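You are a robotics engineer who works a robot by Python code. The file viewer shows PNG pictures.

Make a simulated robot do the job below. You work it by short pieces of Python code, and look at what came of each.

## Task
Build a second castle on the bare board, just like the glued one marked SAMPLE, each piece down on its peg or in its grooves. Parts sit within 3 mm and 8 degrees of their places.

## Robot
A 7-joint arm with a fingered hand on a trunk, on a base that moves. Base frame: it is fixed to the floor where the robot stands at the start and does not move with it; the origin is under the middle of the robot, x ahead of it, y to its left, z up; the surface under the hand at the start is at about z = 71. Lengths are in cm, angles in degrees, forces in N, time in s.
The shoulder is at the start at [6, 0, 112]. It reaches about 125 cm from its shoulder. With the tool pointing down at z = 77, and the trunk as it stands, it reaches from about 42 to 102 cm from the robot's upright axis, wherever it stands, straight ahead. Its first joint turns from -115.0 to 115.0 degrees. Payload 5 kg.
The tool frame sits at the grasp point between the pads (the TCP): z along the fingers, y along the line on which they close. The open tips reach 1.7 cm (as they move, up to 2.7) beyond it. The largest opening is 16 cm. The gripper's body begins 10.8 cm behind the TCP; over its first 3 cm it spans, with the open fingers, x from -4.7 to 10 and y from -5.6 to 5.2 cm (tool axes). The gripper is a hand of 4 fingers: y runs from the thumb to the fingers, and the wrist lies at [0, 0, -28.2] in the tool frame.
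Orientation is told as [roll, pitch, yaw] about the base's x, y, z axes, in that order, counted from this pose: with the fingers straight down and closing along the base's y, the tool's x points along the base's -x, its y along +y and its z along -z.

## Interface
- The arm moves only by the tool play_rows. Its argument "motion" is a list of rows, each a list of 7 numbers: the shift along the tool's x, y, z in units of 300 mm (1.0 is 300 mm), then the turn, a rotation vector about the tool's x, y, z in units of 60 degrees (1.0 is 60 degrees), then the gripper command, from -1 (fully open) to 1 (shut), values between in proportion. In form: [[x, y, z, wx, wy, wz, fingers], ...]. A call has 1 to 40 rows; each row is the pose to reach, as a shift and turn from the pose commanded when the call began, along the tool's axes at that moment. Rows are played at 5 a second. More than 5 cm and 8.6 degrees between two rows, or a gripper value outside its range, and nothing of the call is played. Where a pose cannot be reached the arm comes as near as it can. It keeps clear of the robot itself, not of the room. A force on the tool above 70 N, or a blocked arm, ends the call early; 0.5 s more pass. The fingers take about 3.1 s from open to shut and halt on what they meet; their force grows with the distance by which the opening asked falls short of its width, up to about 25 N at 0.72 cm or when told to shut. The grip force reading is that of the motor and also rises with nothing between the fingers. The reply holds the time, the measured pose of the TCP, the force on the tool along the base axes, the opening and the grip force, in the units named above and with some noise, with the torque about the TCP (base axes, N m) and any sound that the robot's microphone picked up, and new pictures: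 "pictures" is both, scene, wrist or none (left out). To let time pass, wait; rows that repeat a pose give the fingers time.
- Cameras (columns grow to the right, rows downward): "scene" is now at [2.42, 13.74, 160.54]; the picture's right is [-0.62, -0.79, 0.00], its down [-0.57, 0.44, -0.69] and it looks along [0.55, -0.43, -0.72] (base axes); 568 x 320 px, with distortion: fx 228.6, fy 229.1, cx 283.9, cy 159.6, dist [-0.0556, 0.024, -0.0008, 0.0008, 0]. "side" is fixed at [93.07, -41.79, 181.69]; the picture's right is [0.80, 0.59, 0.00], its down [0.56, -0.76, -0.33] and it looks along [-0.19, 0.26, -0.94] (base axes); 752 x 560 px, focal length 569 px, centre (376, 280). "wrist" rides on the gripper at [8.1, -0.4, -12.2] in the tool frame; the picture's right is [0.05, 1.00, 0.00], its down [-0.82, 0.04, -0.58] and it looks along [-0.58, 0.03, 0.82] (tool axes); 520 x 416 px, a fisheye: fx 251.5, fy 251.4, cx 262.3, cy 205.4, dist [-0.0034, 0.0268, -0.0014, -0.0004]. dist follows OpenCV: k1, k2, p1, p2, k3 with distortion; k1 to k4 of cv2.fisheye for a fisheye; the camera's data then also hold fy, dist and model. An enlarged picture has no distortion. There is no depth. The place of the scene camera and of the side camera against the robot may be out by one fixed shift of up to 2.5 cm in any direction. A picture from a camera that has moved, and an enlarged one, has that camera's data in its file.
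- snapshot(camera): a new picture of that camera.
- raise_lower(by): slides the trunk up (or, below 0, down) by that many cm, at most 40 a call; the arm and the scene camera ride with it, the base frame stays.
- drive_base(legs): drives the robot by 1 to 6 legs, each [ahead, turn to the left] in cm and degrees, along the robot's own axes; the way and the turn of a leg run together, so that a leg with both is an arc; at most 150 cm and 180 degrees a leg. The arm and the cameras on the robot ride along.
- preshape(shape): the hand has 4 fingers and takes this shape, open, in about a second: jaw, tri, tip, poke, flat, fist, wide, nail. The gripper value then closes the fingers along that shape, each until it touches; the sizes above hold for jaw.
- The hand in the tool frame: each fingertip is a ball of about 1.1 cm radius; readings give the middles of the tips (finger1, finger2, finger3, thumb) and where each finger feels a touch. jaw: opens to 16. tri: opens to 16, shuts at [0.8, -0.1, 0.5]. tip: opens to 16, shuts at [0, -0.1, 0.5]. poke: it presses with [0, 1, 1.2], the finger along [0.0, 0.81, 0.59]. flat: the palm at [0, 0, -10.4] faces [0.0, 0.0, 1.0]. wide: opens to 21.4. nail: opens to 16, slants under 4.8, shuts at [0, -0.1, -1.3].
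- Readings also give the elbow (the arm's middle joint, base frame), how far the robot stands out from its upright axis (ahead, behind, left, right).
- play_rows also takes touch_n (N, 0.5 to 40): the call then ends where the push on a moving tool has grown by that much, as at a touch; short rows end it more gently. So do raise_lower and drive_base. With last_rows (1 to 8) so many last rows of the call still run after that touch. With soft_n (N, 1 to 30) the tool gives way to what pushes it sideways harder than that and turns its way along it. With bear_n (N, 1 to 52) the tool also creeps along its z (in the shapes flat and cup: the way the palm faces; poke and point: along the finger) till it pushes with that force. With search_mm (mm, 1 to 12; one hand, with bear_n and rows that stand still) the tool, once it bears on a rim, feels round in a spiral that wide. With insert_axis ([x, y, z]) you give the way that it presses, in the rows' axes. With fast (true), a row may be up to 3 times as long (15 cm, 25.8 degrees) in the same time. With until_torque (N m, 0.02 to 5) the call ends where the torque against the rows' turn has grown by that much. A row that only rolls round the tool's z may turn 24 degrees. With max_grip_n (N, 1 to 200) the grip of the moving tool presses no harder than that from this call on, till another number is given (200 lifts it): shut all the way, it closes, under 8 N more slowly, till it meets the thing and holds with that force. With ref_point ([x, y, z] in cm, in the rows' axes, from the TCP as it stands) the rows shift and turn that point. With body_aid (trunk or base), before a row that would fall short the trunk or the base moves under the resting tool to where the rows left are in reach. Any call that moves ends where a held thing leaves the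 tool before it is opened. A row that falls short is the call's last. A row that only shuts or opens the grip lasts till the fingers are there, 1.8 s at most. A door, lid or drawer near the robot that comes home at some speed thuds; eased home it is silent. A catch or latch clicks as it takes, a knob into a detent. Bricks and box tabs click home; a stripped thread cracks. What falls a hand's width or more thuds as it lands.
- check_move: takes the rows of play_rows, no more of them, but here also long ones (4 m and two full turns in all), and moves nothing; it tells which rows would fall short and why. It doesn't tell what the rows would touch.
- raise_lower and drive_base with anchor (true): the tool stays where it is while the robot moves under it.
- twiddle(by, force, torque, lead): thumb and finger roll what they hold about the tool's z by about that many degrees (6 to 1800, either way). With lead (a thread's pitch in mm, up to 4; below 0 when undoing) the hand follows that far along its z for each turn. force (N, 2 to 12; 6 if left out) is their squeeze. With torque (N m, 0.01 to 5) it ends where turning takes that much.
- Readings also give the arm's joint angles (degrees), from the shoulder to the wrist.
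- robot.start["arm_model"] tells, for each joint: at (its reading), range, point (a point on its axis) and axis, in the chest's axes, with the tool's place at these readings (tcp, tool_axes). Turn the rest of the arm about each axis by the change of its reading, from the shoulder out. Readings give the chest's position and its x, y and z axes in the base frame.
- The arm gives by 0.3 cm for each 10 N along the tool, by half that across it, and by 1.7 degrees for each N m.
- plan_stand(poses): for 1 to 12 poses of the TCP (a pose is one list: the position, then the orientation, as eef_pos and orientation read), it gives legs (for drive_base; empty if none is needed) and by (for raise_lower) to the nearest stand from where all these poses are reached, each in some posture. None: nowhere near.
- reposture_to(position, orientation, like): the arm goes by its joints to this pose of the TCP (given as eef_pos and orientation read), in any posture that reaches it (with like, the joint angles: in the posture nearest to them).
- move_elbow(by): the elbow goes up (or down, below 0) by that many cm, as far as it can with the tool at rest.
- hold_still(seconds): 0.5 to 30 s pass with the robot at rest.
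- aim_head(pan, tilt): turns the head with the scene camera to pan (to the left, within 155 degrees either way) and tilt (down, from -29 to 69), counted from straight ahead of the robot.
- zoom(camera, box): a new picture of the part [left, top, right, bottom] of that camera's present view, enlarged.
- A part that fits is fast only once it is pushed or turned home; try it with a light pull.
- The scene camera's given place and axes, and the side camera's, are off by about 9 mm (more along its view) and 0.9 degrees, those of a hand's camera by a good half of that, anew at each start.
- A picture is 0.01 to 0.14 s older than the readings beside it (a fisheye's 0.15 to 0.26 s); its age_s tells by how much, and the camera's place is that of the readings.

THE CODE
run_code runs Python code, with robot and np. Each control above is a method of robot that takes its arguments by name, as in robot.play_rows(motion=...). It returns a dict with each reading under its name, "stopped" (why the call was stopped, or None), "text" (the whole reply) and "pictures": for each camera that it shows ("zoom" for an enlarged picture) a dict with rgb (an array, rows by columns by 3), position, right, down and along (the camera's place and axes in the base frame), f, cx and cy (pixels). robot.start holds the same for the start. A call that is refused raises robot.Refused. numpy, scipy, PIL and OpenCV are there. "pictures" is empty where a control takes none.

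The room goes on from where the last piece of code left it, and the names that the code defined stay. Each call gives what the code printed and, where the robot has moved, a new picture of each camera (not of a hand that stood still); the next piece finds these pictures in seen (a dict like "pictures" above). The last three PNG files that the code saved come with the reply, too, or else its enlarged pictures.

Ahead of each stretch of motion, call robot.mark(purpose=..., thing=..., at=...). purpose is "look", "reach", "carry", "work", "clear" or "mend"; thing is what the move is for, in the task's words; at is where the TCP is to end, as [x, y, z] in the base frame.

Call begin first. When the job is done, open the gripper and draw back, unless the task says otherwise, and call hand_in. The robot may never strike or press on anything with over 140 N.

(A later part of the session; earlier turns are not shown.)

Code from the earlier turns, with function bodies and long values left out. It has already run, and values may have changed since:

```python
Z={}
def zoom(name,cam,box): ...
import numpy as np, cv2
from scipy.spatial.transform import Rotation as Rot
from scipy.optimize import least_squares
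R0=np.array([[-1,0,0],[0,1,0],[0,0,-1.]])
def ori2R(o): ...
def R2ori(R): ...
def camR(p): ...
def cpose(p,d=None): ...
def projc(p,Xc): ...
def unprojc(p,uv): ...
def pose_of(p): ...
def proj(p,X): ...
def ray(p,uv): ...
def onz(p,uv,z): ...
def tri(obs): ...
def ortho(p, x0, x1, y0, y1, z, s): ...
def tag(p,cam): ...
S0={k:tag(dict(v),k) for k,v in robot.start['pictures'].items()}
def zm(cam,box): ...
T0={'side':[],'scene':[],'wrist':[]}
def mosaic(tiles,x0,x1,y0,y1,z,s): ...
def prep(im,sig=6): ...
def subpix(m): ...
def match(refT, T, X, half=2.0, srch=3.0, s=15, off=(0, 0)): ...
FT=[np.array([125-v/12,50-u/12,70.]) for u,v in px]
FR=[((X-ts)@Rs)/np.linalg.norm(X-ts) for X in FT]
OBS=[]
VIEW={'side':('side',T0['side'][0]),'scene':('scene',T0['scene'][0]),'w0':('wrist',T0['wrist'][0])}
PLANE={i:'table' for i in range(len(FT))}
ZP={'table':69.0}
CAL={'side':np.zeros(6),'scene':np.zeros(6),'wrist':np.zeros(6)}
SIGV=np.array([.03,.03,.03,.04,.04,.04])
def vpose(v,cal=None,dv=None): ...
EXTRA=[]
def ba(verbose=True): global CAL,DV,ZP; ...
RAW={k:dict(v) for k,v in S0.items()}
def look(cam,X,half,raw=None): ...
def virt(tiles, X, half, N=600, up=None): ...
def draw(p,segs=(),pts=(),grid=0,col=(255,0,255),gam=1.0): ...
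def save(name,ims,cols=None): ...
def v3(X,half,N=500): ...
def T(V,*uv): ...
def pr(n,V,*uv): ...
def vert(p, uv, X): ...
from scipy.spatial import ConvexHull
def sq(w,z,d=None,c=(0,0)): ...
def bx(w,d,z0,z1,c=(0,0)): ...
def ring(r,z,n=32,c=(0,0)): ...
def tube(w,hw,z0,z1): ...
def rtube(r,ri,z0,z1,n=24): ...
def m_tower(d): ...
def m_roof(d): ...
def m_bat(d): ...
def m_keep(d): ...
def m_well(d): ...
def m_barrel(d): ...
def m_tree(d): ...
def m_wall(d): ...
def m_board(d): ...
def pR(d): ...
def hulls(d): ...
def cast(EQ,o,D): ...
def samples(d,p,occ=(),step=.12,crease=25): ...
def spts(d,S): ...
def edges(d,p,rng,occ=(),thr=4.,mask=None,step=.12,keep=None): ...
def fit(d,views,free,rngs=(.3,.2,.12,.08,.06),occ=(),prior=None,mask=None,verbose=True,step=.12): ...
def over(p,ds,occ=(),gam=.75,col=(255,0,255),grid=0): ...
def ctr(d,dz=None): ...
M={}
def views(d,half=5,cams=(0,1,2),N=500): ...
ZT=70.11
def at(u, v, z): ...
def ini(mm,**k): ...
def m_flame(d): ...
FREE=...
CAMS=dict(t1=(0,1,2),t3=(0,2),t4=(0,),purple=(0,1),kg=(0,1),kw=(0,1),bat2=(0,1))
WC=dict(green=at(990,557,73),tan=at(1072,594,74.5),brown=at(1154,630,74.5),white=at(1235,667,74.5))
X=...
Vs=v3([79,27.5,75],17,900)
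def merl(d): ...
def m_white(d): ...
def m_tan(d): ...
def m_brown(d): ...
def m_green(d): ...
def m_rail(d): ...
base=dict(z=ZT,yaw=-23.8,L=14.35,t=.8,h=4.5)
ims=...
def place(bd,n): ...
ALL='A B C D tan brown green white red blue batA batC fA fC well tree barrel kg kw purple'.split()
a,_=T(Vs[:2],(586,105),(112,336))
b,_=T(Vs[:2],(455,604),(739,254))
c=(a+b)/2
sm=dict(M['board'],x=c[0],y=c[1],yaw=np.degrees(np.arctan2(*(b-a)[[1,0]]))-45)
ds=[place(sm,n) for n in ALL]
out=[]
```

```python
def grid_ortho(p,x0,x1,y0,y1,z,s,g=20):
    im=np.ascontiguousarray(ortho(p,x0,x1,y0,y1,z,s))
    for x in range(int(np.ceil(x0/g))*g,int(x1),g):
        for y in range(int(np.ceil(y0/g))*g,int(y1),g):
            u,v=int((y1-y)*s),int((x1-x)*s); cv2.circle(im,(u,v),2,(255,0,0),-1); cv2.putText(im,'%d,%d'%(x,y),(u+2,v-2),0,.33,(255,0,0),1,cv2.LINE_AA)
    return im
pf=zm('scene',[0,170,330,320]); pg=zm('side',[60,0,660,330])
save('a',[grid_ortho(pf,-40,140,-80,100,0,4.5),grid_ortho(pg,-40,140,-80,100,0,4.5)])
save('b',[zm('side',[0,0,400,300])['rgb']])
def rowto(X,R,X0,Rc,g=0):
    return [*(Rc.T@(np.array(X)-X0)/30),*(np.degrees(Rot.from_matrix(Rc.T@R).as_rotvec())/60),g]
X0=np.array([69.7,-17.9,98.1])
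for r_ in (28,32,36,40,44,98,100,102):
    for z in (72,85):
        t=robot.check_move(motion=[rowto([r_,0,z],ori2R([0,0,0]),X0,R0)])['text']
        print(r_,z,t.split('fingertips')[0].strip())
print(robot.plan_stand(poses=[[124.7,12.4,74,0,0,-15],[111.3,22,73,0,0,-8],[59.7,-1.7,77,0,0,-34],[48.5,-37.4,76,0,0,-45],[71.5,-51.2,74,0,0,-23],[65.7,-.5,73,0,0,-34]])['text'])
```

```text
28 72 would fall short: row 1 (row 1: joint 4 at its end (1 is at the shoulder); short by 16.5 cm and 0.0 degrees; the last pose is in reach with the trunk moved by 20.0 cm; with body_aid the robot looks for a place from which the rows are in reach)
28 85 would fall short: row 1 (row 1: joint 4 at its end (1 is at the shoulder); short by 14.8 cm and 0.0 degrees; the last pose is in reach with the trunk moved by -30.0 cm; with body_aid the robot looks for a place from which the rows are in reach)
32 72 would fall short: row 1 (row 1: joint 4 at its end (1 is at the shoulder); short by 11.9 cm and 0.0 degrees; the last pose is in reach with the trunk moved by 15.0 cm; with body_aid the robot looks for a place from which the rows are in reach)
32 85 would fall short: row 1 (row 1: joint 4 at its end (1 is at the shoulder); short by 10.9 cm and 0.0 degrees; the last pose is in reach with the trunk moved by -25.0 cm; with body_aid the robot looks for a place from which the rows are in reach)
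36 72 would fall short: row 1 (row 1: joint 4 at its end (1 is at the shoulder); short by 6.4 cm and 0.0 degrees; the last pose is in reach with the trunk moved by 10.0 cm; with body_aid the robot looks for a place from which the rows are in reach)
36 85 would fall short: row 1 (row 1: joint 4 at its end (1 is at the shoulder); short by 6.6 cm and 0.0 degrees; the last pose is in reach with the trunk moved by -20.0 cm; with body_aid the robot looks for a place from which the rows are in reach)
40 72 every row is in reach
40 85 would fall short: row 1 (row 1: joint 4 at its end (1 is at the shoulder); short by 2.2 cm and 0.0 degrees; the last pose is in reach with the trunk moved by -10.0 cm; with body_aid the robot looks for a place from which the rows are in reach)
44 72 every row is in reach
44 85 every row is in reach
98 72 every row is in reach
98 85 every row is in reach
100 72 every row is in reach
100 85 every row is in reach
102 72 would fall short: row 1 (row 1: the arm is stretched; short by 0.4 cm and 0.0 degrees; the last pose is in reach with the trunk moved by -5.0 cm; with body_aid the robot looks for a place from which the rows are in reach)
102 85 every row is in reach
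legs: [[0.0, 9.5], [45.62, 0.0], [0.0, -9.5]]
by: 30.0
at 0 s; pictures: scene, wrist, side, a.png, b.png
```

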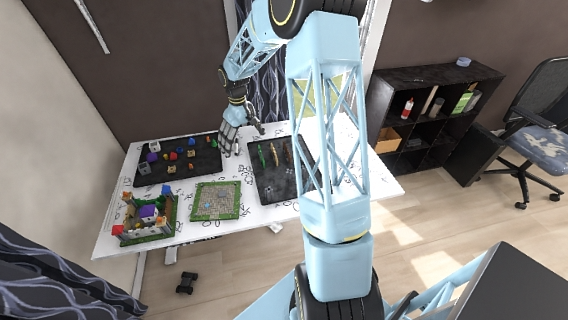

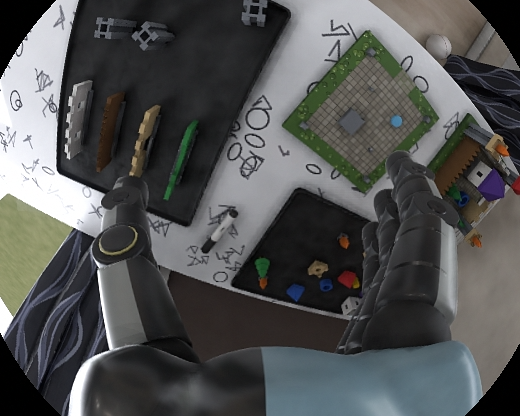

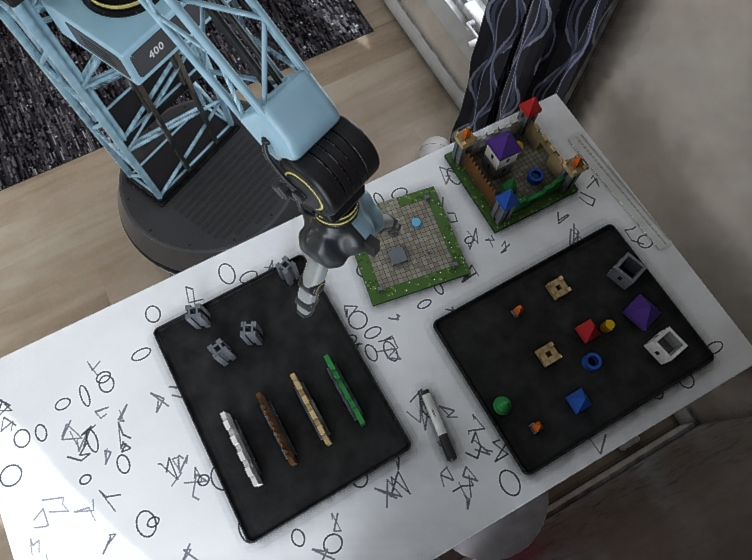

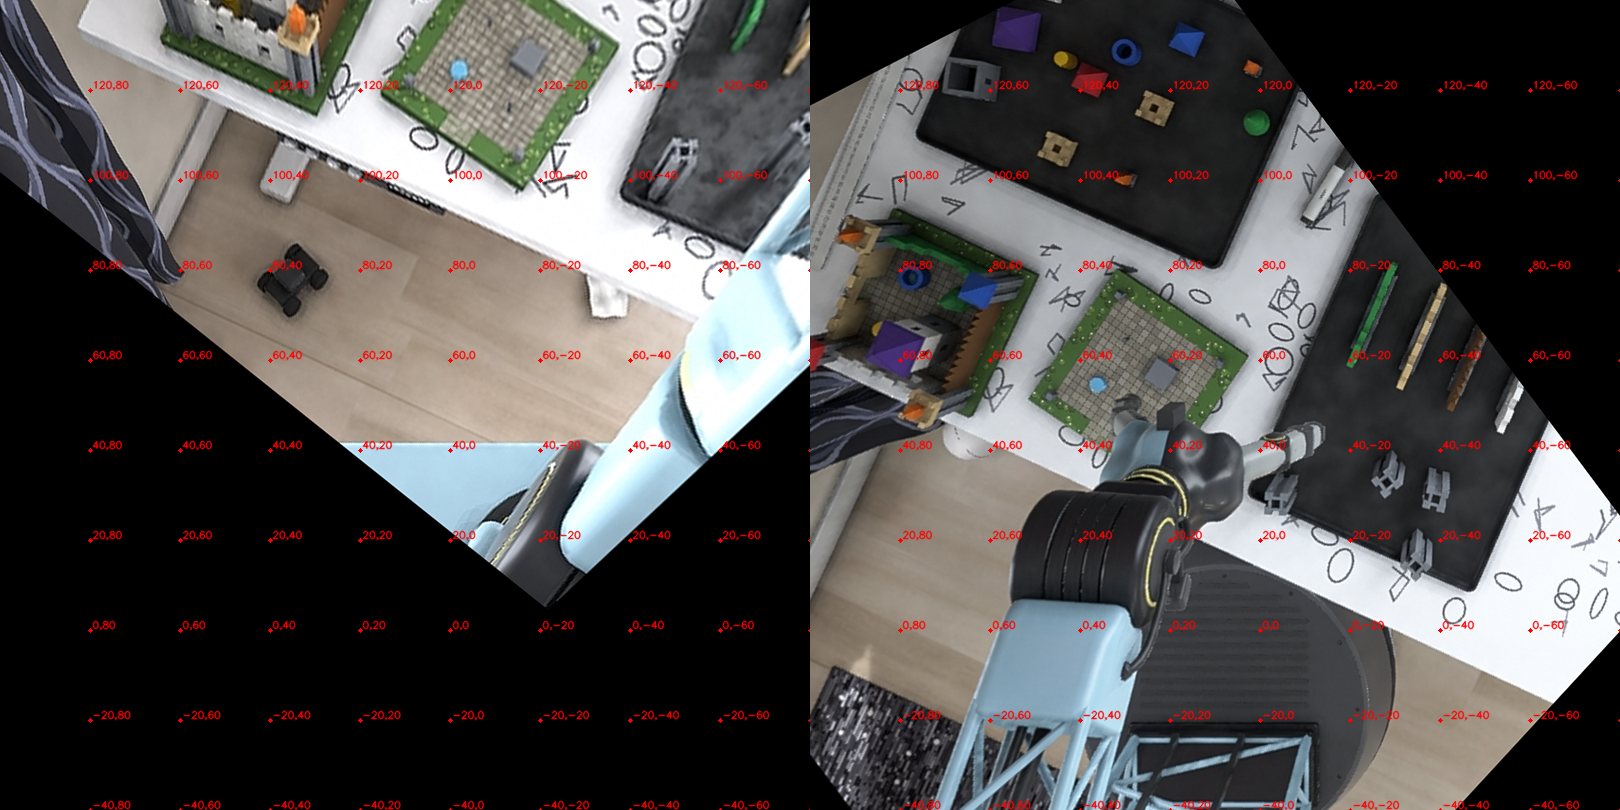

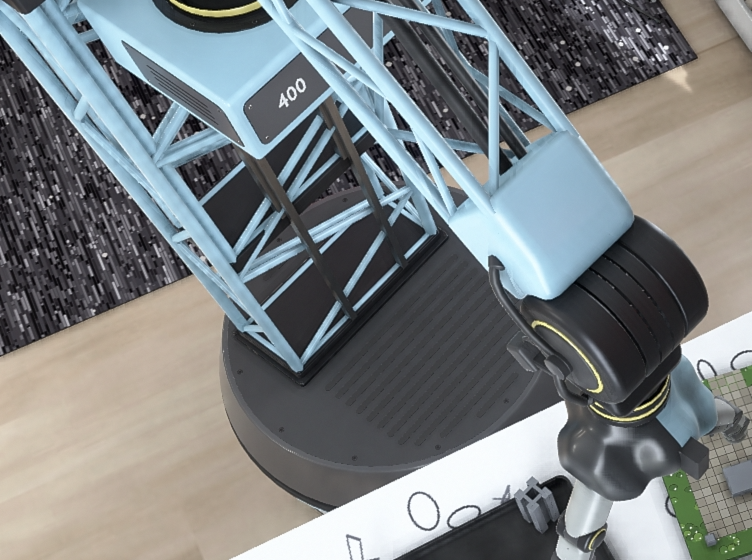

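```python
print('ball',tri([(Z['s_sample'],(68,240)),(Z['w0_board'],(455,114))]))
print('car',onz(S0['scene'],(187,283),3),'paper',onz(S0['scene'],(275,228),2))
AM=robot.start['arm_model']; Q0=np.array(AM['at']); QR=np.array(AM['range'])
def fk(q,pts=False):
    R=np.eye(3); t=np.zeros(3); P=[]
    for k in range(7):
        a=np.array(AM['axis'][k]); p=np.array(AM['point'][k]); P.append(R@p+t)
        Rk=Rot.from_rotvec(a/np.linalg.norm(a)*np.radians(q[k]-Q0[k])).as_matrix()
        t=t+R@(p-Rk@p); R=R@Rk
    X=R@np.array(AM['tcp'])+t; Rt=R@np.array(AM['tool_axes']).T
    return (X,Rt,np.array(P)) if pts else (X,Rt)
for q4 in(2,20,30,140,147):
    q=Q0.copy(); q[3]=q4; P=fk(q,1)[2]; print(q4,np.linalg.norm(P[5]-P[1]))
def ik(X,R,stand,q0):
    bx_,by_,hd,zc=stand; Rb=Rot.from_euler('z',hd,degrees=True).as_matrix()
    Xc=Rb.T@(np.array(X)-[bx_,by_,zc]); Rc=Rb.T@R
    def f(q):
        x,r=fk(q); return np.r_[x-Xc,20*Rot.from_matrix(r.T@Rc).as_rotvec(),1e-4*(q-q0)]
    s=least_squares(f,np.clip(q0,QR[:,0]+.1,QR[:,1]-.1),bounds=(QR[:,0],QR[:,1])); return s.x,np.linalg.norm(s.fun[:6])
KEY=dict(kw=([124.7,12.4,73.5],-15),purple=([118.2,16.5,71.5],-10),D=([59.7,-1.7,83],-34),A=([68.9,11.8,85],-34),tan=([64.3,5,84],-124),t4=([48.5,-37.4,76],-45),white=([71.5,-51.2,74],-23))
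for st in [(31,20,-10,130),(32,18,-10,134),(33,20,-10,134),(34,16,-10,138)]:
    print(st)
    for n,(X,yw) in KEY.items():
        q,e=ik(X,ori2R([0,0,yw]),st,Q0); print('  ',n,q.round(0),round(e,2))
```

```text
ball (array([45.07, 60.72,  4.88]), [0.244, 0.244])
car [[76.23 34.71  3.  ]] paper [[ 72.7  -33.12   2.  ]]
2 96.13403172298258
20 96.04212293497066
30 94.96829612490995
140 41.11094516380662
147 35.73930904007946
(31, 20, -10, 130)
   kw [ -1.  88.  14.  43. -18.  51. -72.] 0.0
   purple [ -2.  81.  12.  62. -19.  38. -71.] 0.0
   D [ 31.  54.  -1. 147.  -3. -21. -95.] 0.0
   A [  7.  50.   4. 146.  11. -16. -81.] 0.0
   tan [-46.  89. -57. 147. -62. -72.  99.] 0.11
   t4 [  72.   63.    4.  109.  -22.    9. -103.] 0.0
   white [  61.   76.   13.   71.  -23.   35. -116.] 0.0
(32, 18, -10, 134)
   kw [ -2.  91.  14.  42. -18.  49. -71.] 0.0
   purple [ -4.  85.  11.  60. -18.  36. -70.] 0.0
   D [ 30.  61.  -1. 146.  -1. -27. -95.] 0.0
   A [  6.  57.   6. 144.  13. -22. -81.] 0.0
   tan [ 35.  62.  18. 146.  31. -31. -30.] 0.0
   t4 [  71.   67.    2.  109.  -23.    5. -102.] 0.0
   white [  61.   79.   12.   73.  -24.   31. -115.] 0.0
(33, 20, -10, 134)
   kw [ -0.  89.  13.  45. -18.  47. -72.] 0.0
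   purple [ -3.  84.  10.  63. -18.  35. -71.] 0.0
   D [ 33.  61.  -2. 145.  -3. -26. -97.] 0.0
   A [  9.  57.   5. 145.  11. -23. -83.] 0.0
   tan [ 38.  62.  17. 146.  29. -31. -32.] 0.0
   t4 [  73.   67.    3.  106.  -23.    7. -104.] 0.0
   white [  63.   80.   13.   70.  -23.   33. -117.] 0.0
(34, 16, -10, 138)
   kw [ -3.  93.  13.  44. -18.  45. -69.] 0.0
   purple [ -6.  87.  10.  61. -18.  33. -69.] 0.0
   D [ 30.  69.  -0. 145.  -1. -34. -95.] 0.0
   A [  5.  65.   7. 144.  14. -29. -80.] 0.0
   tan [ 36.  71.  18. 145.  28. -39. -28.] 0.0
   t4 [  71.   71.    0.  109.  -23.    0. -102.] 0.0
   white [  62.   81.   11.   75.  -25.   27. -114.] 0.0
at 0 s; pictures: none, as the robot has not moved
```

```python
lib3=r'''
def yawR(y): return ori2R([0,0,y])
def w2g(w): return float(np.clip(1-w/8.,-1,1))
def rounded(P,rad):
    P=[np.array(p,float) for p in P]; out=[P[0]]
    for k in range(1,len(P)-1):
        a,b,c=P[k-1],P[k],P[k+1]; la,lc=np.linalg.norm(a-b),np.linalg.norm(c-b)
        ra=min(rad,la*(.5 if k>1 else .7)); rc=min(rad,lc*(.5 if k<len(P)-2 else .7))
        p0=b+(a-b)/la*ra; p2=b+(c-b)/lc*rc
        for s in np.linspace(0,1,15): out.append((1-s)**2*p0+2*s*(1-s)*b+s*s*p2)
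    out.append(P[-1]); return np.array(out)
def plan(pts,R1=None,w=None,step=4.2,acc=1.3,rad=5,rot=(0,1),gr=(0,1),first=None,last=None,X0=None,Rc=None,g0=None):
    X0=CMD['X'] if X0 is None else X0; Rc=CMD['R'] if Rc is None else Rc; R1=Rc if R1 is None else R1
    g0=CMD['g'] if g0 is None else g0; g1=g0 if w is None else w2g(w)
    P=rounded([X0]+list(pts),rad); s=np.r_[0,np.cumsum(np.linalg.norm(np.diff(P,axis=0),axis=1))]; L=max(s[-1],1e-6)
    rv=Rot.from_matrix(Rc.T@R1).as_rotvec(); ang=np.degrees(np.linalg.norm(rv))
    u=np.linspace(0,1,2001); fr=np.clip((u-rot[0])/(rot[1]-rot[0]),0,1); fr=.5*fr+.5*fr*fr*(3-2*fr)
    dfr=np.abs(np.gradient(fr,u))*ang
    first=first or acc*.6; last=last or acc*.4
    v=np.minimum(step,np.minimum(np.sqrt(first**2*.25+2*acc*u*L),np.sqrt(last**2*.25+2*acc*(1-u)*L)))/L
    v=np.minimum(v,7.6/np.maximum(dfr,1e-6))
    tt=np.r_[0,np.cumsum(np.diff(u)/(.5*(v[1:]+v[:-1])))]; N=max(1,int(np.ceil(tt[-1])))
    us=np.interp(np.arange(1,N+1)/N*tt[-1],tt,u); out=[]
    for a in us:
        X=np.array([np.interp(a*L,s,P[:,k]) for k in range(3)])
        R=Rc@Rot.from_rotvec(rv*np.interp(a,u,fr)).as_matrix()
        out.append((X,R,g0+(g1-g0)*float(np.clip((a-gr[0])/(gr[1]-gr[0]),0,1))))
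    return out
def rows(poses): return [[float(x) for x in rowto(X,R,CMD['X'],CMD['R'],g)] for X,R,g in poses]
def toolpose(p):
    R,t=cpose(p); Rt=R@RTC.T; return t-Rt@TTC,Rt
def state(r=None):
    for c in('wrist','scene'):
        RAW[c]=tag(dict(r['pictures'][c] if r and c in r['pictures'] else robot.snapshot(camera=c)['pictures'][c]),c)
    X,R=toolpose(RAW['wrist']); ACT['X']=X; ACT['R']=R; return X,R
def rep(r):
    X,R=state(r); LOG.append((r['t'],np.array(r['eef_pos']),np.array(r['orientation']),X,R,CMD['X'].copy(),CMD['R'].copy()))
    print('t',r['t'],'stop',r['stopped'],'| cmd',CMD['X'].round(2),R2ori(CMD['R']).round(1),'cam',X.round(2),R2ori(R).round(2),'eef',r['eef_pos'],r['orientation'],'F',r['force'],'w',r['width'],'gf',r['grasp_force'],'q',np.round(r['joint angles']))
    for l in r['text'].split('\n'):
        if l.split(':')[0] not in('t','eef_pos','orientation','force','moment','width','grasp_force','shape','fingertips','joint angles','elbow','trunk travel left (down, up)','robot x, y, heading','stands out','chest position','chest axes','head pan, tilt'): print('  >',l)
def play(poses,**kw):
    global last
    mo=rows(poses); r=robot.play_rows(motion=mo,pictures='both',**kw); last=r
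    CMD['X'],CMD['R'],CMD['g']=poses[-1]
    if r['stopped'] or 'bear_n' in kw or 'soft_n' in kw:
        CMD['X'],CMD['R']=state(r)
    rep(r); return r
def chk(poses):
    t=robot.check_move(motion=rows(poses))['text'].split('fingertips')[0].strip(); return t
def mark(p,t,X): robot.mark(purpose=p,thing=t,at=[round(float(x),1) for x in X])
'''
open('lib3.py','w').write(lib3); exec(lib3)
LOG=[]; ACT={}
Rw,tw_=cpose(S0['wrist']); Rt0=np.array(AM['tool_axes']).T; u_,s_,v_=np.linalg.svd(Rt0); Rt0=u_@v_
RTC=Rt0.T@Rw; TTC=np.array([8.1,-0.4,-12.2]); print(RTC.T, Rt0.T@(tw_-np.array([69.70,-17.88,98.12])))
X,R=state(); CMD=dict(X=X.copy(),R=R.copy(),g=-1.); print(X,R2ori(R))
d=M['t1']; H=np.array([d['x'],d['y'],83.0])
mark('reach','tower',H)
r=robot.preshape(shape='tip'); print(r['text'])
P=plan([H+[0,0,5],H],yawR(d['yaw']),w=5.0,gr=(0,.3)); print(len(P),chk(P))
r=play(P); print(r['fingertips'])
```

```text
[[ 0.05  1.   -0.  ]
 [-0.82  0.04 -0.58]
 [-0.58  0.03  0.82]] [  7.96  -0.56 -12.35]
[ 69.84 -18.04  98.27] [ 0.04 -0.03 -0.01]
t: 0.9
eef_pos: [69.83, -17.93, 98.07]
orientation: [0.2, 0.0, 0.1]
force: [1.0, -0.9, -0.2]
moment: [0.03, 0.02, 0.0]
width: 15.98
grasp_force: 0.1
shape: tip
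fingertips: [[2.96, 12.31, -1.4], [0.06, 8.94, 0.69], [-2.97, 12.28, -1.4], [0.02, -9.35, 0.28]]
joint angles: [32.4, 31.5, 22.1, 101.1, -14.7, 50.2, -93.7]
elbow: [31.97, -14.62, 152.44]
trunk travel left (down, up): [-47.5, 51.5]
robot x, y, heading: [0.11, 0.05, -0.2]
stands out: [75.3, 31.0, 35.0, 35.0]
chest position: [-0.03, 0.05, 112.03]
chest axes: [[1.0, 0.0, -0.0001], [0.0, 1.0, 0.0], [0.0001, 0.0, 1.0]]
head pan, tilt: [-38.0, 46.0]
8 every row is in reach
t 3.0 stop None | cmd [ 56.46 -19.6   83.  ] [-0.  0. -4.] cam [ 56.5  -19.55  82.84] [ 0.09 -0.08 -4.15] eef [56.23, -19.49, 82.8] [0.1, -0.1, -4.2] F [-0.6, -0.3, 0.8] w 6.22 gf 0.1 q [ 34.  34.  15. 122. -20.  25. -89.]
  > joints allow a turn about the tool's z of: [340.0, -120.0]
[[2.96, 12.49, -1.45], [0.04, 3.68, 0.63], [-3.05, 12.52, -1.5], [0.05, -4.82, 0.55]]
at 3 s; pictures: scene, wrist, side
```

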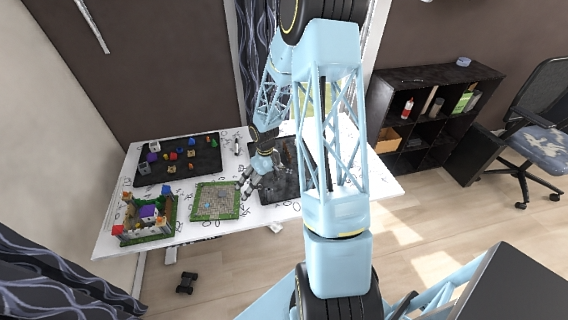

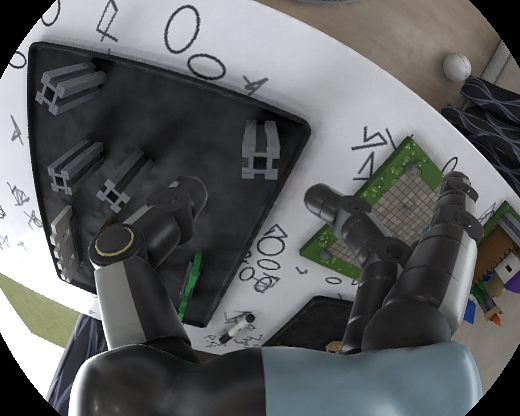

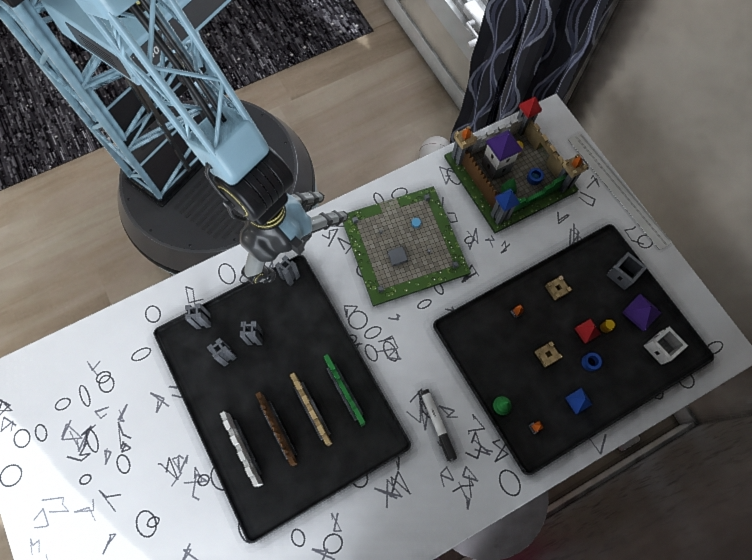

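```python
print(state())
Xh=ACT['X']
hs=look('side',Xh+[0,2,5],15); hh=look('scene',Xh+[0,2,5],15)
save('a',[virt(hs,Xh+[0,2,5],15,700)['rgb'],virt(hh,Xh+[0,2,5],15,700,up=(0,0,1))['rgb']])
# fresh side tiles of the board, now that it is in full view
RB=[look('side',[71.1+a,.45+b,70.8],11) for a,b in((7,0),(-7,0),(0,7),(0,-7))]
RB+=[look('side',[62,-14,69.6],10),look('side',[50,-24,69.6],10),look('side',[45,-33,69.6],10)]
REF=RB+[]
W1=[]
for y in (0,70,140,210,270):
    for x in range(0,460,85):
        try: W1.append(zm('wrist',[x,y,x+95,y+85]))
        except Exception as e: print(x,y,e)
save('b',[mosaic(REF,35,90,-45,20,69.6,12),mosaic(W1,35,90,-45,20,69.6,12)])
```

```text
(array([ 56.49, -19.57,  82.84]), array([[-1.  ,  0.07,  0.  ],
       [ 0.07,  1.  ,  0.  ],
       [-0.  ,  0.  , -1.  ]]))
at 3 s; pictures: a.png, b.png
```

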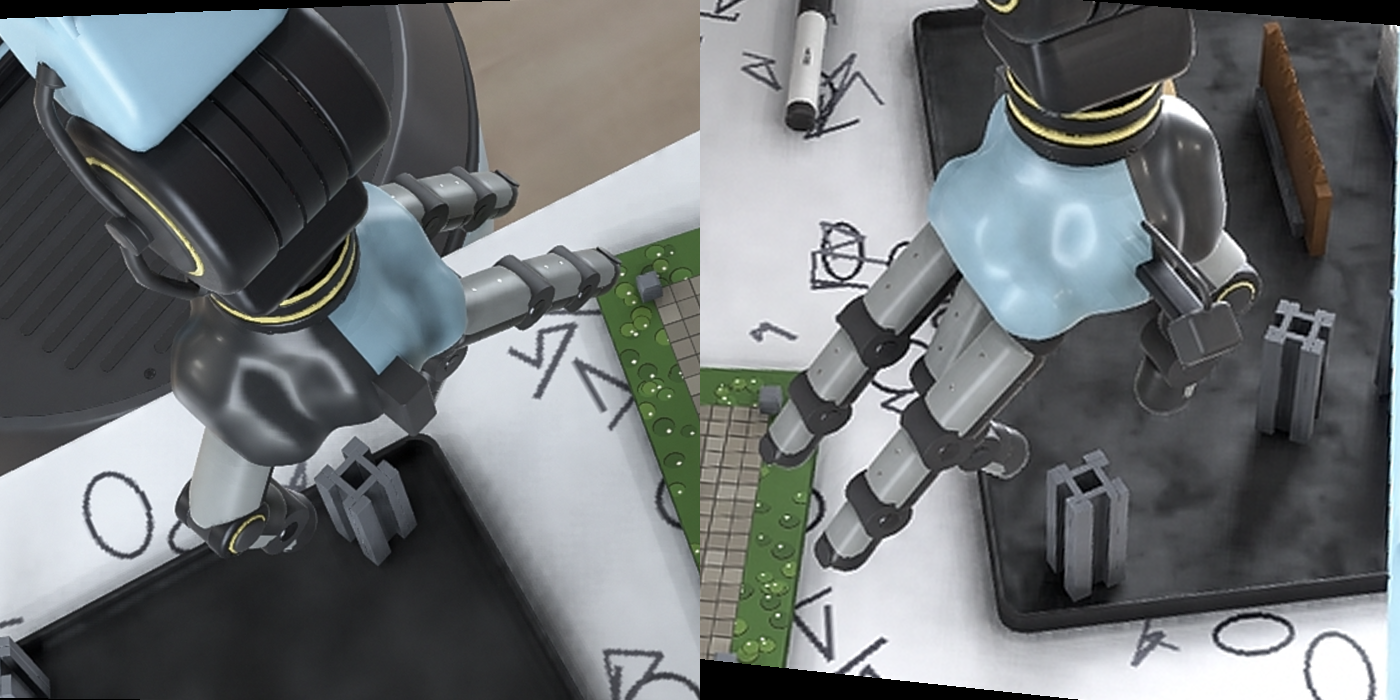

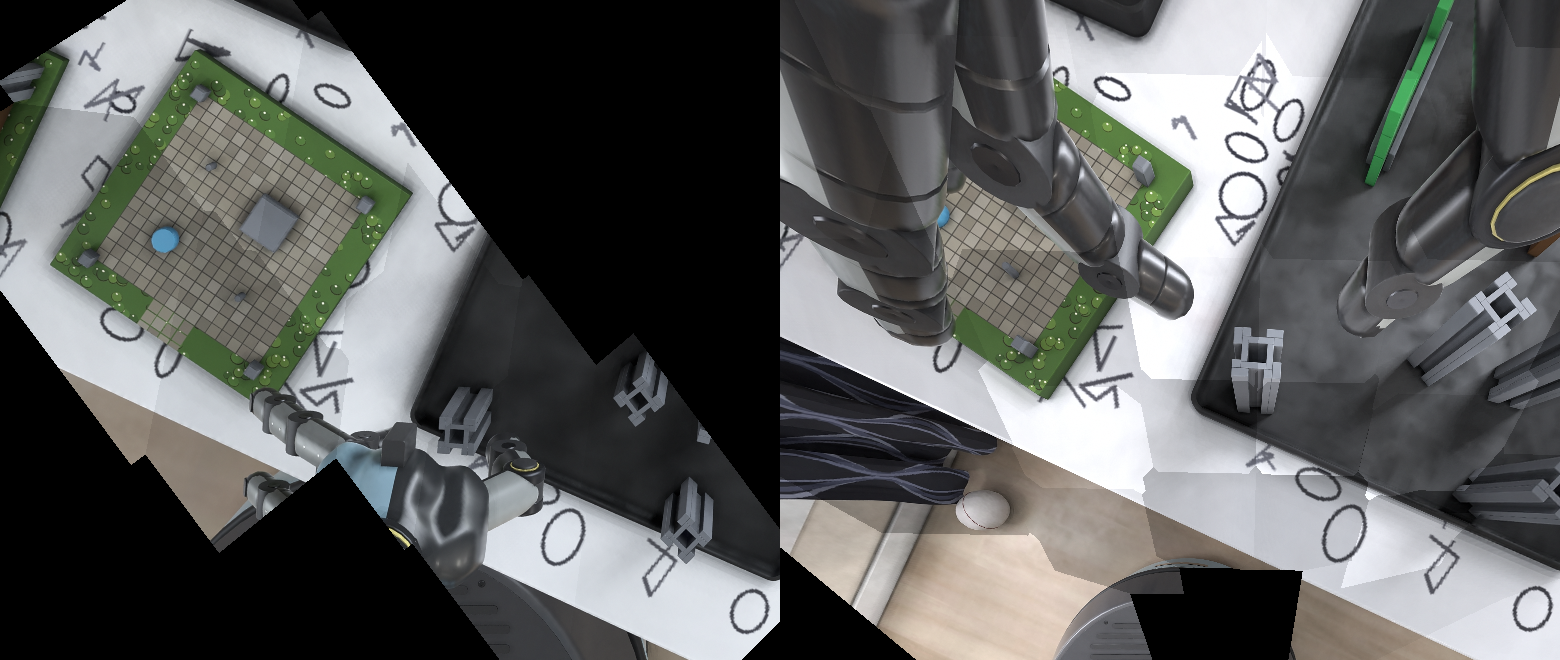

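```python
FREF={i:T0['side'] for i in range(len(FT))}
def addf(X,pl,ref):
    R,t=pose_of(ref[0]); v=(np.array(X)-t)@R; v/=np.linalg.norm(v); i=len(FT)
    FT.append(np.array(X,float)); FR.append(v); PLANE[i]=pl; FREF[i]=ref; OBS.append((i,'side',v)); return i
def fpos(i):
    R,t=pose_of(T0['side'][0]); d=R@FR[i]; return t+d*(ZP[PLANE[i]]-t[2])/d[2]
ZP['board']=70.8
new=[addf([90-v/12,20-u/12,69.6],'table',RB) for u,v in((327,350),(325,392),(563,537),(660,575),(750,610),(170,355),(457,228))]
bd=M['board']
for a,b in[(-9.3,-5),(-9.3,5),(-9.3,-1.8),(-9.3,1.8),(9.3,-5),(9.3,0),(9.3,5),(-5,9.3),(0,9.3),(5,9.3),(-5,-9.3),(0,-9.3),(5,-9.3),(-6,-6),(-6,0),(-6.2,6.2),(0,0.8),(0,5.5),(6.2,6.2),(6.2,1),(6,-6),(-1,-6),(-2.5,-1)]:
    new.append(addf(pR(bd)@[a,b,0]+[bd['x'],bd['y'],70.8],'board',RB))
TPL={}
def fmatch(i,T,srch=.6,s=25,off=(0,0)):
    half=1.25 if PLANE[i]=='board' else 1.8; X=fpos(i)
    R,t=pose_of(T[0]); Xc=(X-t)@R
    if Xc[2]<2: return None
    TT=[p for p in T if (lambda u:-80<u[0]<p['rgb'].shape[1]+80 and -80<u[1]<p['rgb'].shape[0]+80)(projc(p,Xc)[0])]
    if not TT: return None
    return match(FREF[i],TT,X,half,srch,s,off)
def addview(v,T,ids,thr=.75,srch=.6,off=(0,0)):
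    if v not in VIEW: VIEW[v]=(T[0]['cam'],{k:T[0][k] for k in('position','right','down','along')})
    for i in ids:
        r=fmatch(i,T,srch,off=off)
        if r and r[0]>thr: OBS.append((i,v,r[1])); print(v,i,round(r[0],2),(r[2]-fpos(i))[:2].round(2),end='; ')
    print()
addview('w0',T0['wrist'],new,srch=.4); addview('scene',T0['scene'],new,srch=.4)
addview('w1',W1,range(len(FT)),srch=.7)
ba()
```

```text
w0 28 0.96 [-0.    0.03]; w0 29 0.91 [-0.01  0.03]; w0 33 0.88 [0.01 0.01]; w0 35 0.87 [-0.    0.03]; w0 36 0.92 [0.01 0.01]; w0 37 0.86 [0.01 0.01]; w0 38 0.95 [0.   0.02]; w0 39 0.83 [0.02 0.02]; w0 41 0.79 [0.03 0.03]; w0 42 0.84 [0.01 0.  ]; w0 44 0.87 [0.01 0.01]; w0 45 0.89 [0.01 0.04]; w0 46 0.89 [0.01 0.02]; w0 47 0.84 [0.01 0.02]; w0 48 0.97 [0.   0.02]; w0 49 0.95 [0.01 0.02]; w0 50 0.97 [0.01 0.01]; w0 51 0.85 [0.01 0.02]; w0 52 0.95 [0.01 0.01]; w0 53 0.97 [0.01 0.01]; w0 54 0.94 [0.02 0.03]; w0 55 0.93 [0.01 0.02]; w0 56 0.92 [0.01 0.02]; w0 57 0.95 [0.01 0.02]; 
scene 28 0.92 [0.   0.02]; scene 29 0.89 [-0.01 -0.02]; scene 30 0.76 [-0.01 -0.01]; scene 33 0.81 [ 0.02 -0.02]; scene 36 0.79 [ 0.03 -0.04]; scene 37 0.79 [ 0.03 -0.04]; scene 38 0.83 [ 0.03 -0.03]; scene 42 0.82 [ 0.02 -0.03]; scene 43 0.91 [ 0.01 -0.  ]; scene 44 0.91 [0.02 0.  ]; scene 45 0.83 [ 0.02 -0.01]; scene 46 0.87 [0.02 0.  ]; scene 47 0.82 [ 0.03 -0.01]; scene 48 0.85 [ 0.02 -0.02]; scene 49 0.89 [ 0.02 -0.02]; scene 50 0.92 [ 0.02 -0.03]; scene 51 0.86 [0.02 0.  ]; scene 52 0.92 [ 0.02 -0.  ]; scene 53 0.92 [ 0.03 -0.  ]; scene 54 0.91 [0.02 0.01]; scene 55 0.94 [ 0.03 -0.  ]; scene 56 0.92 [ 0.03 -0.  ]; scene 57 0.94 [ 0.02 -0.  ]; 
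w1 9 0.96 [ 0.6  -0.09]; w1 10 0.97 [ 0.56 -0.06]; w1 11 0.91 [ 0.54 -0.07]; w1 12 0.96 [ 0.52 -0.06]; w1 13 0.99 [ 0.58 -0.05]; w1 14 0.98 [ 0.59 -0.02]; w1 23 0.98 [0.51 0.15]; w1 26 0.94 [ 0.3 -0.1]; w1 27 0.85 [ 0.25 -0.34]; w1 28 0.95 [0.46 0.04]; w1 29 0.9 [0.43 0.04]; w1 30 0.93 [ 0.3 -0.1]; w1 31 0.96 [ 0.27 -0.17]; w1 32 0.92 [ 0.22 -0.25]; w1 33 0.79 [0.45 0.1 ]; w1 35 0.81 [0.47 0.1 ]; w1 45 0.94 [0.49 0.06]; w1 48 0.96 [0.5  0.08]; w1 51 0.78 [-0.28  0.67]; w1 56 0.87 [-0.32  0.63]; w1 57 0.95 [0.55 0.09]; 
side 53 rms 0.007 max 0.016 []
scene 41 rms 0.013 max 0.060 []
w0 40 rms 0.008 max 0.017 [ 0.04 -0.01 -0.04 -0.01 -0.02 -0.02]
w1 21 rms 0.299 max 0.970 [-0.04  0.01  0.04  0.02  0.02  0.03]
side [ 1.23  0.6   1.67  0.52 -0.08 -0.53] +- [0.36 0.32 0.4  0.05 0.07 0.16]
scene [-1.17  0.33  1.7   0.9   0.53  0.11] +- [0.3  0.29 0.39 0.02 0.12 0.12]
wrist [-0.32 -0.06 -0.36 -0.2   0.37 -0.19] +- [0.27 0.28 0.37 0.04 0.11 0.14]
{'table': 70.391, 'board': 71.585} [0.36 0.36]
at 3 s; pictures: none, as the robot has not moved
```

```python
OBS[:]=[o for o in OBS if not(o[1]=='w1' and o[0] in(51,56))]
SIGV[:]=[.06,.06,.06,.06,.06,.06]
ba()
def sphere_sil(p,C,r,n=48):
    R,t=pose_of(p); a=C-t; D=np.linalg.norm(a); a/=D; u=np.cross(a,R[:,1]); u/=np.linalg.norm(u); v=np.cross(a,u)
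    c=t+a*(D-r*r/D); rr=r*np.sqrt(1-(r/D)**2); return np.array([c+rr*(np.cos(k)*u+np.sin(k)*v) for k in np.linspace(0,2*np.pi,n)])
X,R=state()
ims=[]
for tp in([0,3.6,.6],[0,-3.6,.4],[3,12.5,-1.45]):
    C=X+R@tp; z=look('wrist',C,3.5); p=virt(z,C,3,500); ims.append(draw(p,[sphere_sil(p,C,1.1)],[C],grid=50,gam=.7))
save('a',ims)
```

```text
side 53 rms 0.006 max 0.017 []
scene 41 rms 0.013 max 0.061 []
w0 40 rms 0.008 max 0.017 [ 0.05 -0.02 -0.03 -0.01 -0.02 -0.02]
w1 19 rms 0.006 max 0.017 [-0.06  0.02  0.03  0.02  0.01  0.03]
side [ 1.31  0.54  1.62  0.52 -0.05 -0.44] +- [0.37 0.35 0.48 0.05 0.08 0.21]
scene [-1.42  0.41  1.57  0.9   0.6   0.18] +- [0.36 0.3  0.47 0.02 0.15 0.16]
wrist [-0.15 -0.04 -0.33 -0.2   0.31 -0.11] +- [0.28 0.29 0.37 0.05 0.13 0.18]
{'table': 70.34, 'board': 71.536} [0.39 0.39]
at 3 s; pictures: a.png
```

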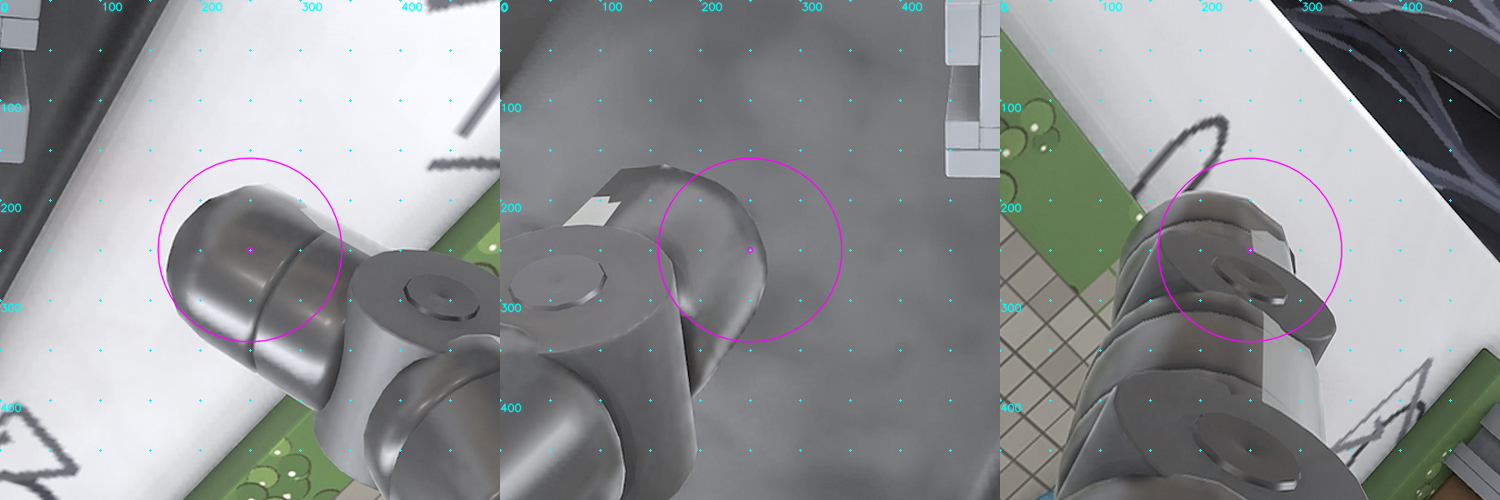

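```python
def onx(p,uv,x,X,R):
    t,d=ray(p,uv); t=(t-X)@R; d=d@R; return t+d*((x-t[0])/d[:,0:1])
X,R=state()
# fingertip prior
pf=virt(look('wrist',X+R@[0,3.6,.6],3.5),X+R@[0,3.6,.6],3,500); Rw,tw_=pose_of(RAW['wrist']); vobs=ray(pf,(258,262))[1][0]@Rw
def ex_tip(cal,zp):
    d=cal['wrist']; t=TTC+RTC@d[:3]; Rr=RTC@Rot.from_rotvec(np.radians(d[3:])).as_matrix(); c=(np.array([0,3.68,.6])-t)@Rr
    return (c-vobs*(c@vobs))/0.13
EXTRA[:]=[ex_tip]
def ex_scale(cal,zp):
    R,t=cpose(T0['side'][0],cal['side']); return [((t[2]-zp['board'])/H_REF*W_REF-21.0)/0.03]
CAL_OLD=dict(side=np.array([1.44,0.82,0.58,0.56,0.01,-0.36])); Ro,to=cpose(T0['side'][0],CAL_OLD['side']); H_REF=to[2]-70.80; W_REF=21.40
EXTRA.append(ex_scale); ba()
DIM='w g core hole h th s p ph k kh kx ky wx wy wr wh tx ty bx by sr sh e m r ri r0 rt z1 r1 z2 q1 r2 q2 z3 r3 L t mw mp mh gw gh h0 h1 a1 a2'.split()
def remap(Ro,to,k):
    Rn,tn=pose_of(T0['side'][0]); Q=Rn@Ro.T; dy=np.degrees(np.arctan2(Q[1,0],Q[0,0]))
    for n,d in M.items():
        X=tn+k*Q@(np.array([d['x'],d['y'],d['z']])-to); d.update(x=X[0],y=X[1],z=X[2])
        if 'yaw' in d: d['yaw']+=dy
        for a in DIM:
            if a in d: d[a]*=k
Rn,tn=pose_of(T0['side'][0]); k=(tn[2]-ZP['board'])/H_REF; print('scale',k); remap(Ro,to,k)
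VB=[virt(RB,ctr(M['board'],0),13,1300)]+v3(ctr(M['board'],0),13,1300)[1:]
M['board']=fit(M['board'],VB,'x y z yaw w th s p ph k kh kx ky wx wy wr wh tx ty bx by sr sh',rngs=(.1,.06,.05))
M['t2']=fit(M['t2'],views(M['t2']),'x y z yaw w g core hole h',rngs=(.15,.1,.06))
for nm,uv,x in(('thumb big',(117,241),1.5),('thumb dip',(168,197),1.25),('f pip',(396,252),1.3),('f dip',(343,203),1.2),('idle pip',(467,223),4.3),('idle dip',(467,190),4.2)):
    print(nm,onx(RAW['wrist'],uv,x,X,R))
z=zm('wrist',[70,150,230,330]); z2=zm('wrist',[295,160,490,340])
save('a',[draw(z,grid=50,gam=.7),draw(z2,grid=50,gam=.7)])
```

```text
side 53 rms 0.006 max 0.017 []
scene 41 rms 0.013 max 0.061 []
w0 40 rms 0.008 max 0.017 [ 0.03 -0.02 -0.05 -0.01 -0.02 -0.02]
w1 19 rms 0.006 max 0.017 [-0.04  0.02  0.06  0.02  0.01  0.03]
side [ 1.16  0.49  2.    0.53 -0.05 -0.42] +- [0.3  0.21 0.3  0.05 0.08 0.21]
scene [-1.38  0.49  1.84  0.9   0.61  0.19] +- [0.31 0.18 0.32 0.02 0.15 0.16]
wrist [-0.16 -0.16 -0.34 -0.2   0.3  -0.1 ] +- [0.14 0.12 0.36 0.05 0.13 0.18]
{'table': 70.392, 'board': 71.584} [0.31 0.31]
scale 0.9817035574846094
x=70.80 y=0.02 z=71.54 yaw=-34.04 w=21.00 th=1.10 s=8.02 p=1.00 ph=0.95 k=3.39 kh=0.84 kx=2.36 ky=-2.42 wx=-3.42 wy=3.82 wr=1.02 wh=0.72 tx=3.58 ty=4.03 bx=-3.85 by=-3.80 sr=0.31 sh=0.96 | side n1568 med0.008 scene n1429 med0.012 wrist n1286 med0.023
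x=59.10 y=-33.55 z=70.91 yaw=37.73 w=2.79 g=0.88 core=1.80 hole=1.09 h=7.00 | side n600 med0.009 scene n526 med0.016 wrist n587 med0.006
thumb big [[ 1.5  -6.24 -5.67]]
thumb dip [[ 1.25 -5.06 -1.91]]
f pip [[ 1.3   5.79 -5.5 ]]
f dip [[ 1.2   4.23 -1.69]]
idle pip [[ 4.3   6.94 -7.13]]
idle dip [[ 4.2   9.37 -4.48]]
at 3 s; pictures: a.png
```

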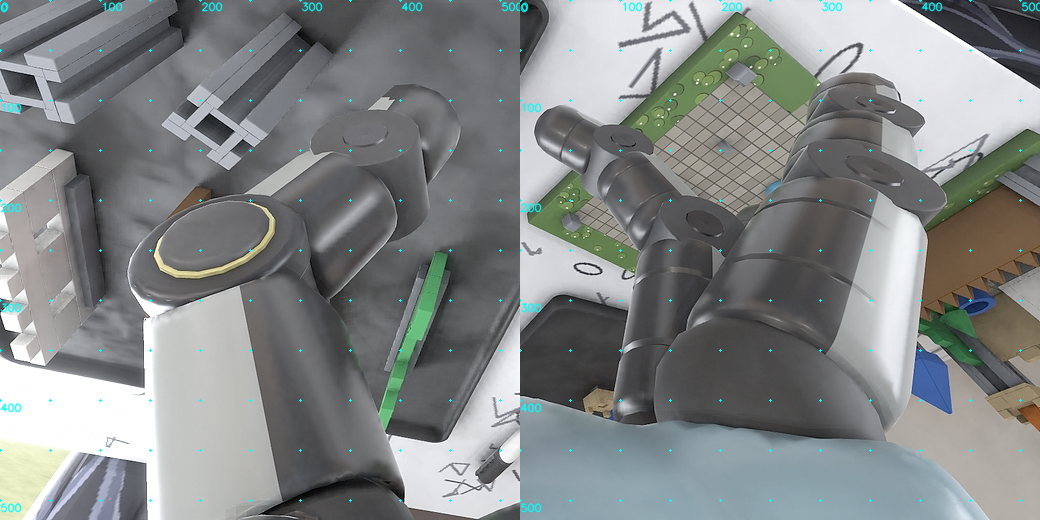

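```python
def fixpose(T,v):
    R,t=vpose(v)
    for p in T: p['R'],p['t']=R,t
fixpose(T0['wrist'],'w0'); fixpose(W1,'w1')
M['board']['z']=ZP['board']
VB=[virt(RB,ctr(M['board'],0),13,1300)]+v3(ctr(M['board'],0),13,1300)[1:]
M['board']=fit(M['board'],VB,'x y yaw w s p ph k kh kx ky wx wy wr wh tx ty bx by sr sh',rngs=(.1,.06,.05))
for n in('t1','t2','t3','t4'):
    V=views(M[n],5,CAMS.get(n,(0,1,2)))+[virt(W1,ctr(M[n]),5,500)]; M[n].update(w=2.8,g=.88,core=1.8,hole=1.08,h=7.0,z=ZP['table']+.5)
    M[n]=fit(M[n],V,'x y yaw',rngs=(.15,.1,.06))
M['sample']=dict(M['board']); Xs=tn+k*(Rn@Ro.T)@(np.array([sm['x'],sm['y'],sm['z']])-to); M['sample'].update(x=Xs[0],y=Xs[1],yaw=sm['yaw'])
OB={n:d for n,d in M.items() if n!='sample'}
for n in('green','tan','brown','white'): OB['rail_'+n]=dict(M[n],m_=m_rail)
for n in ALL: OB['S_'+n]=place(M['sample'],n)
lib4=r'''
def handpts(w,shape='tip'):
    yt=w/2+1.1; k=np.interp(yt,[1.1,3.7,9.1],[3.3,2.2,-1.5]); kd=np.interp(yt,[1.1,3.7,9.1],[1.3,.8,-.3]); S=[]
    def chain(P,r):
        P=np.array(P,float)
        for i in range(len(P)-1):
            for s in np.linspace(0,1,6): S.append([*(P[i]*(1-s)+P[i+1]*s),r[i]*(1-s)+r[i+1]*s])
    act={'tip':[0],'tri':[0,3],'jaw':[-3,0,3]}[shape]
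    for x in(-3,0,3):
        if x in act: chain([[x,yt-.1,.6],[x,yt-.1+kd,-1.7],[x,yt+k,-5.5],[x,3.8,-11.5]],[1.1,1.25,1.35,1.35])
        else: chain([[x,12.5,-1.45],[x,10.2,-3.6],[x,7.4,-6.6],[x,3.8,-11.5]],[1.1,1.25,1.35,1.35])
    chain([[0,-yt-.1,.45],[0,-yt-.1-kd,-1.9],[0,-yt-k,-5.7],[0,-3.8,-11.5]],[1.1,1.3,1.55,1.6])
    S.append([8.6,-.4,-12.8,2.2])
    for x in(-3,0,3):
        for y in(-3.5,0,3.5): S.append([x,y,-12.4,2.0])
    return np.array(S)
_EQ={}
def eqs(n,d):
    key=(n,round(d['x'],3),round(d['y'],3),round(d['z'],3),round(d.get('yaw',0),2))
    if key not in _EQ:
        H=hulls(d); H=[np.vstack(H)] if d['m_'] in(m_well,m_tower,m_keep) else H
        _EQ[key]=[np.unique(ConvexHull(h).equations.round(5),axis=0) for h in H]
    return _EQ[key]
def clear(poses,skip=(),held=None,shape='tip',w=None,top=3):
    res={}; Q=[]
    for i,p in enumerate(poses):
        Q.append(p)
        if i+1<len(poses):
            for s in(1/3,2/3):
                q=poses[i+1]; Q.append((p[0]*(1-s)+q[0]*s,p[1]@Rot.from_rotvec(s*Rot.from_matrix(p[1].T@q[1]).as_rotvec()).as_matrix(),p[2]))
    A=[]
    for X,R,g in Q:
        S=handpts(8*(1-g) if w is None else w,shape)
        if held is not None: S=np.vstack([S,np.c_[held,np.zeros(len(held))]])
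        A.append(np.c_[X+S[:,:3]@R.T,S[:,3]])
    A=np.vstack(A)
    for n,d in OB.items():
        if n in skip: continue
        B=A[(np.hypot(A[:,0]-d['x'],A[:,1]-d['y'])<(19 if n=='board' else 12))&(A[:,2]<d['z']+14)]
        if len(B): res[n]=round(float(min(((B[:,:3]@E[:,:3].T+E[:,3]).max(1)-B[:,3]).min() for E in eqs(n,d))),2)
    res['tray']=round(float((A[:,2]-A[:,3]).min()-ZP['table']-.5),2)
    return sorted(res.items(),key=lambda kv:kv[1])[:top]
def tool_from_cam(R,t):
    d=CAL['wrist']; Rr=RTC@Rot.from_rotvec(np.radians(d[3:])).as_matrix(); tt=TTC+RTC@d[:3]
    Rt=R@Rr.T; return t-Rt@tt,Rt
'''
open('lib4.py','w').write(lib4); exec(lib4)
Xa,Ra=tool_from_cam(*vpose('w1')); print('actual',Xa,R2ori(Ra))
d=M['t1']; G=np.array([d['x'],d['y'],d['z']+5.0+.5])+yawR(d['yaw'])@[0,.1,0]
G=G+(CMD['X']-Xa)*[1,1,0]
P=plan([G+[0,0,3.5],G],yawR(d['yaw']),w=4.4,rad=2,gr=(0,.3)); print(G,len(P),clear(P,skip=['t1']),clear(P)[:1])
mark('reach','tower',G); r=play(P); print(r['fingertips'])
```

```text
x=70.79 y=0.01 yaw=-34.03 w=21.01 s=8.01 p=1.00 ph=1.17 k=3.40 kh=0.75 kx=2.40 ky=-2.40 wx=-3.43 wy=3.84 wr=1.02 wh=0.67 tx=3.59 ty=4.03 bx=-3.83 by=-3.79 sr=0.31 sh=0.94 | side n1634 med0.007 scene n1431 med0.018 wrist n1492 med0.007
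x=56.45 y=-19.69 yaw=-3.87 | side n582 med0.009 scene n524 med0.010 wrist n570 med0.010 wrist n411 med0.006
x=59.14 y=-33.56 yaw=37.88 | side n605 med0.008 scene n538 med0.012 wrist n591 med0.008 wrist n383 med0.005
x=57.08 y=-39.70 yaw=-15.26 | side n558 med0.006 wrist n413 med0.007 wrist n562 med0.010
x=48.68 y=-37.18 yaw=45.63 | side n589 med0.007 wrist n551 med0.008
actual [ 56.45 -19.54  82.9 ] [ 0.11 -0.08 -4.12]
[ 56.47 -19.65  76.39] 5 [('tray', 3.8), ('board', 4.7), ('t2', 5.45)] [('t1', 0.74)]
t 4.7 stop None | cmd [ 56.47 -19.65  76.39] [-0.   0.  -3.9] cam [ 56.46 -19.62  76.28] [ 0.08 -0.24 -4.07] eef [56.29, -19.55, 76.04] [0.1, -0.1, -4.2] F [0.0, -0.5, -1.2] w 4.26 gf 0.1 q [ 31.  42.  11. 122. -23.  19. -86.]
  > joints allow a turn about the tool's z of: [340.0, -120.0]
[[2.96, 12.49, -1.45], [0.02, 3.26, 0.58], [-3.05, 12.52, -1.5], [-0.02, -3.46, 0.43]]
at 5 s; pictures: scene, wrist, side
```

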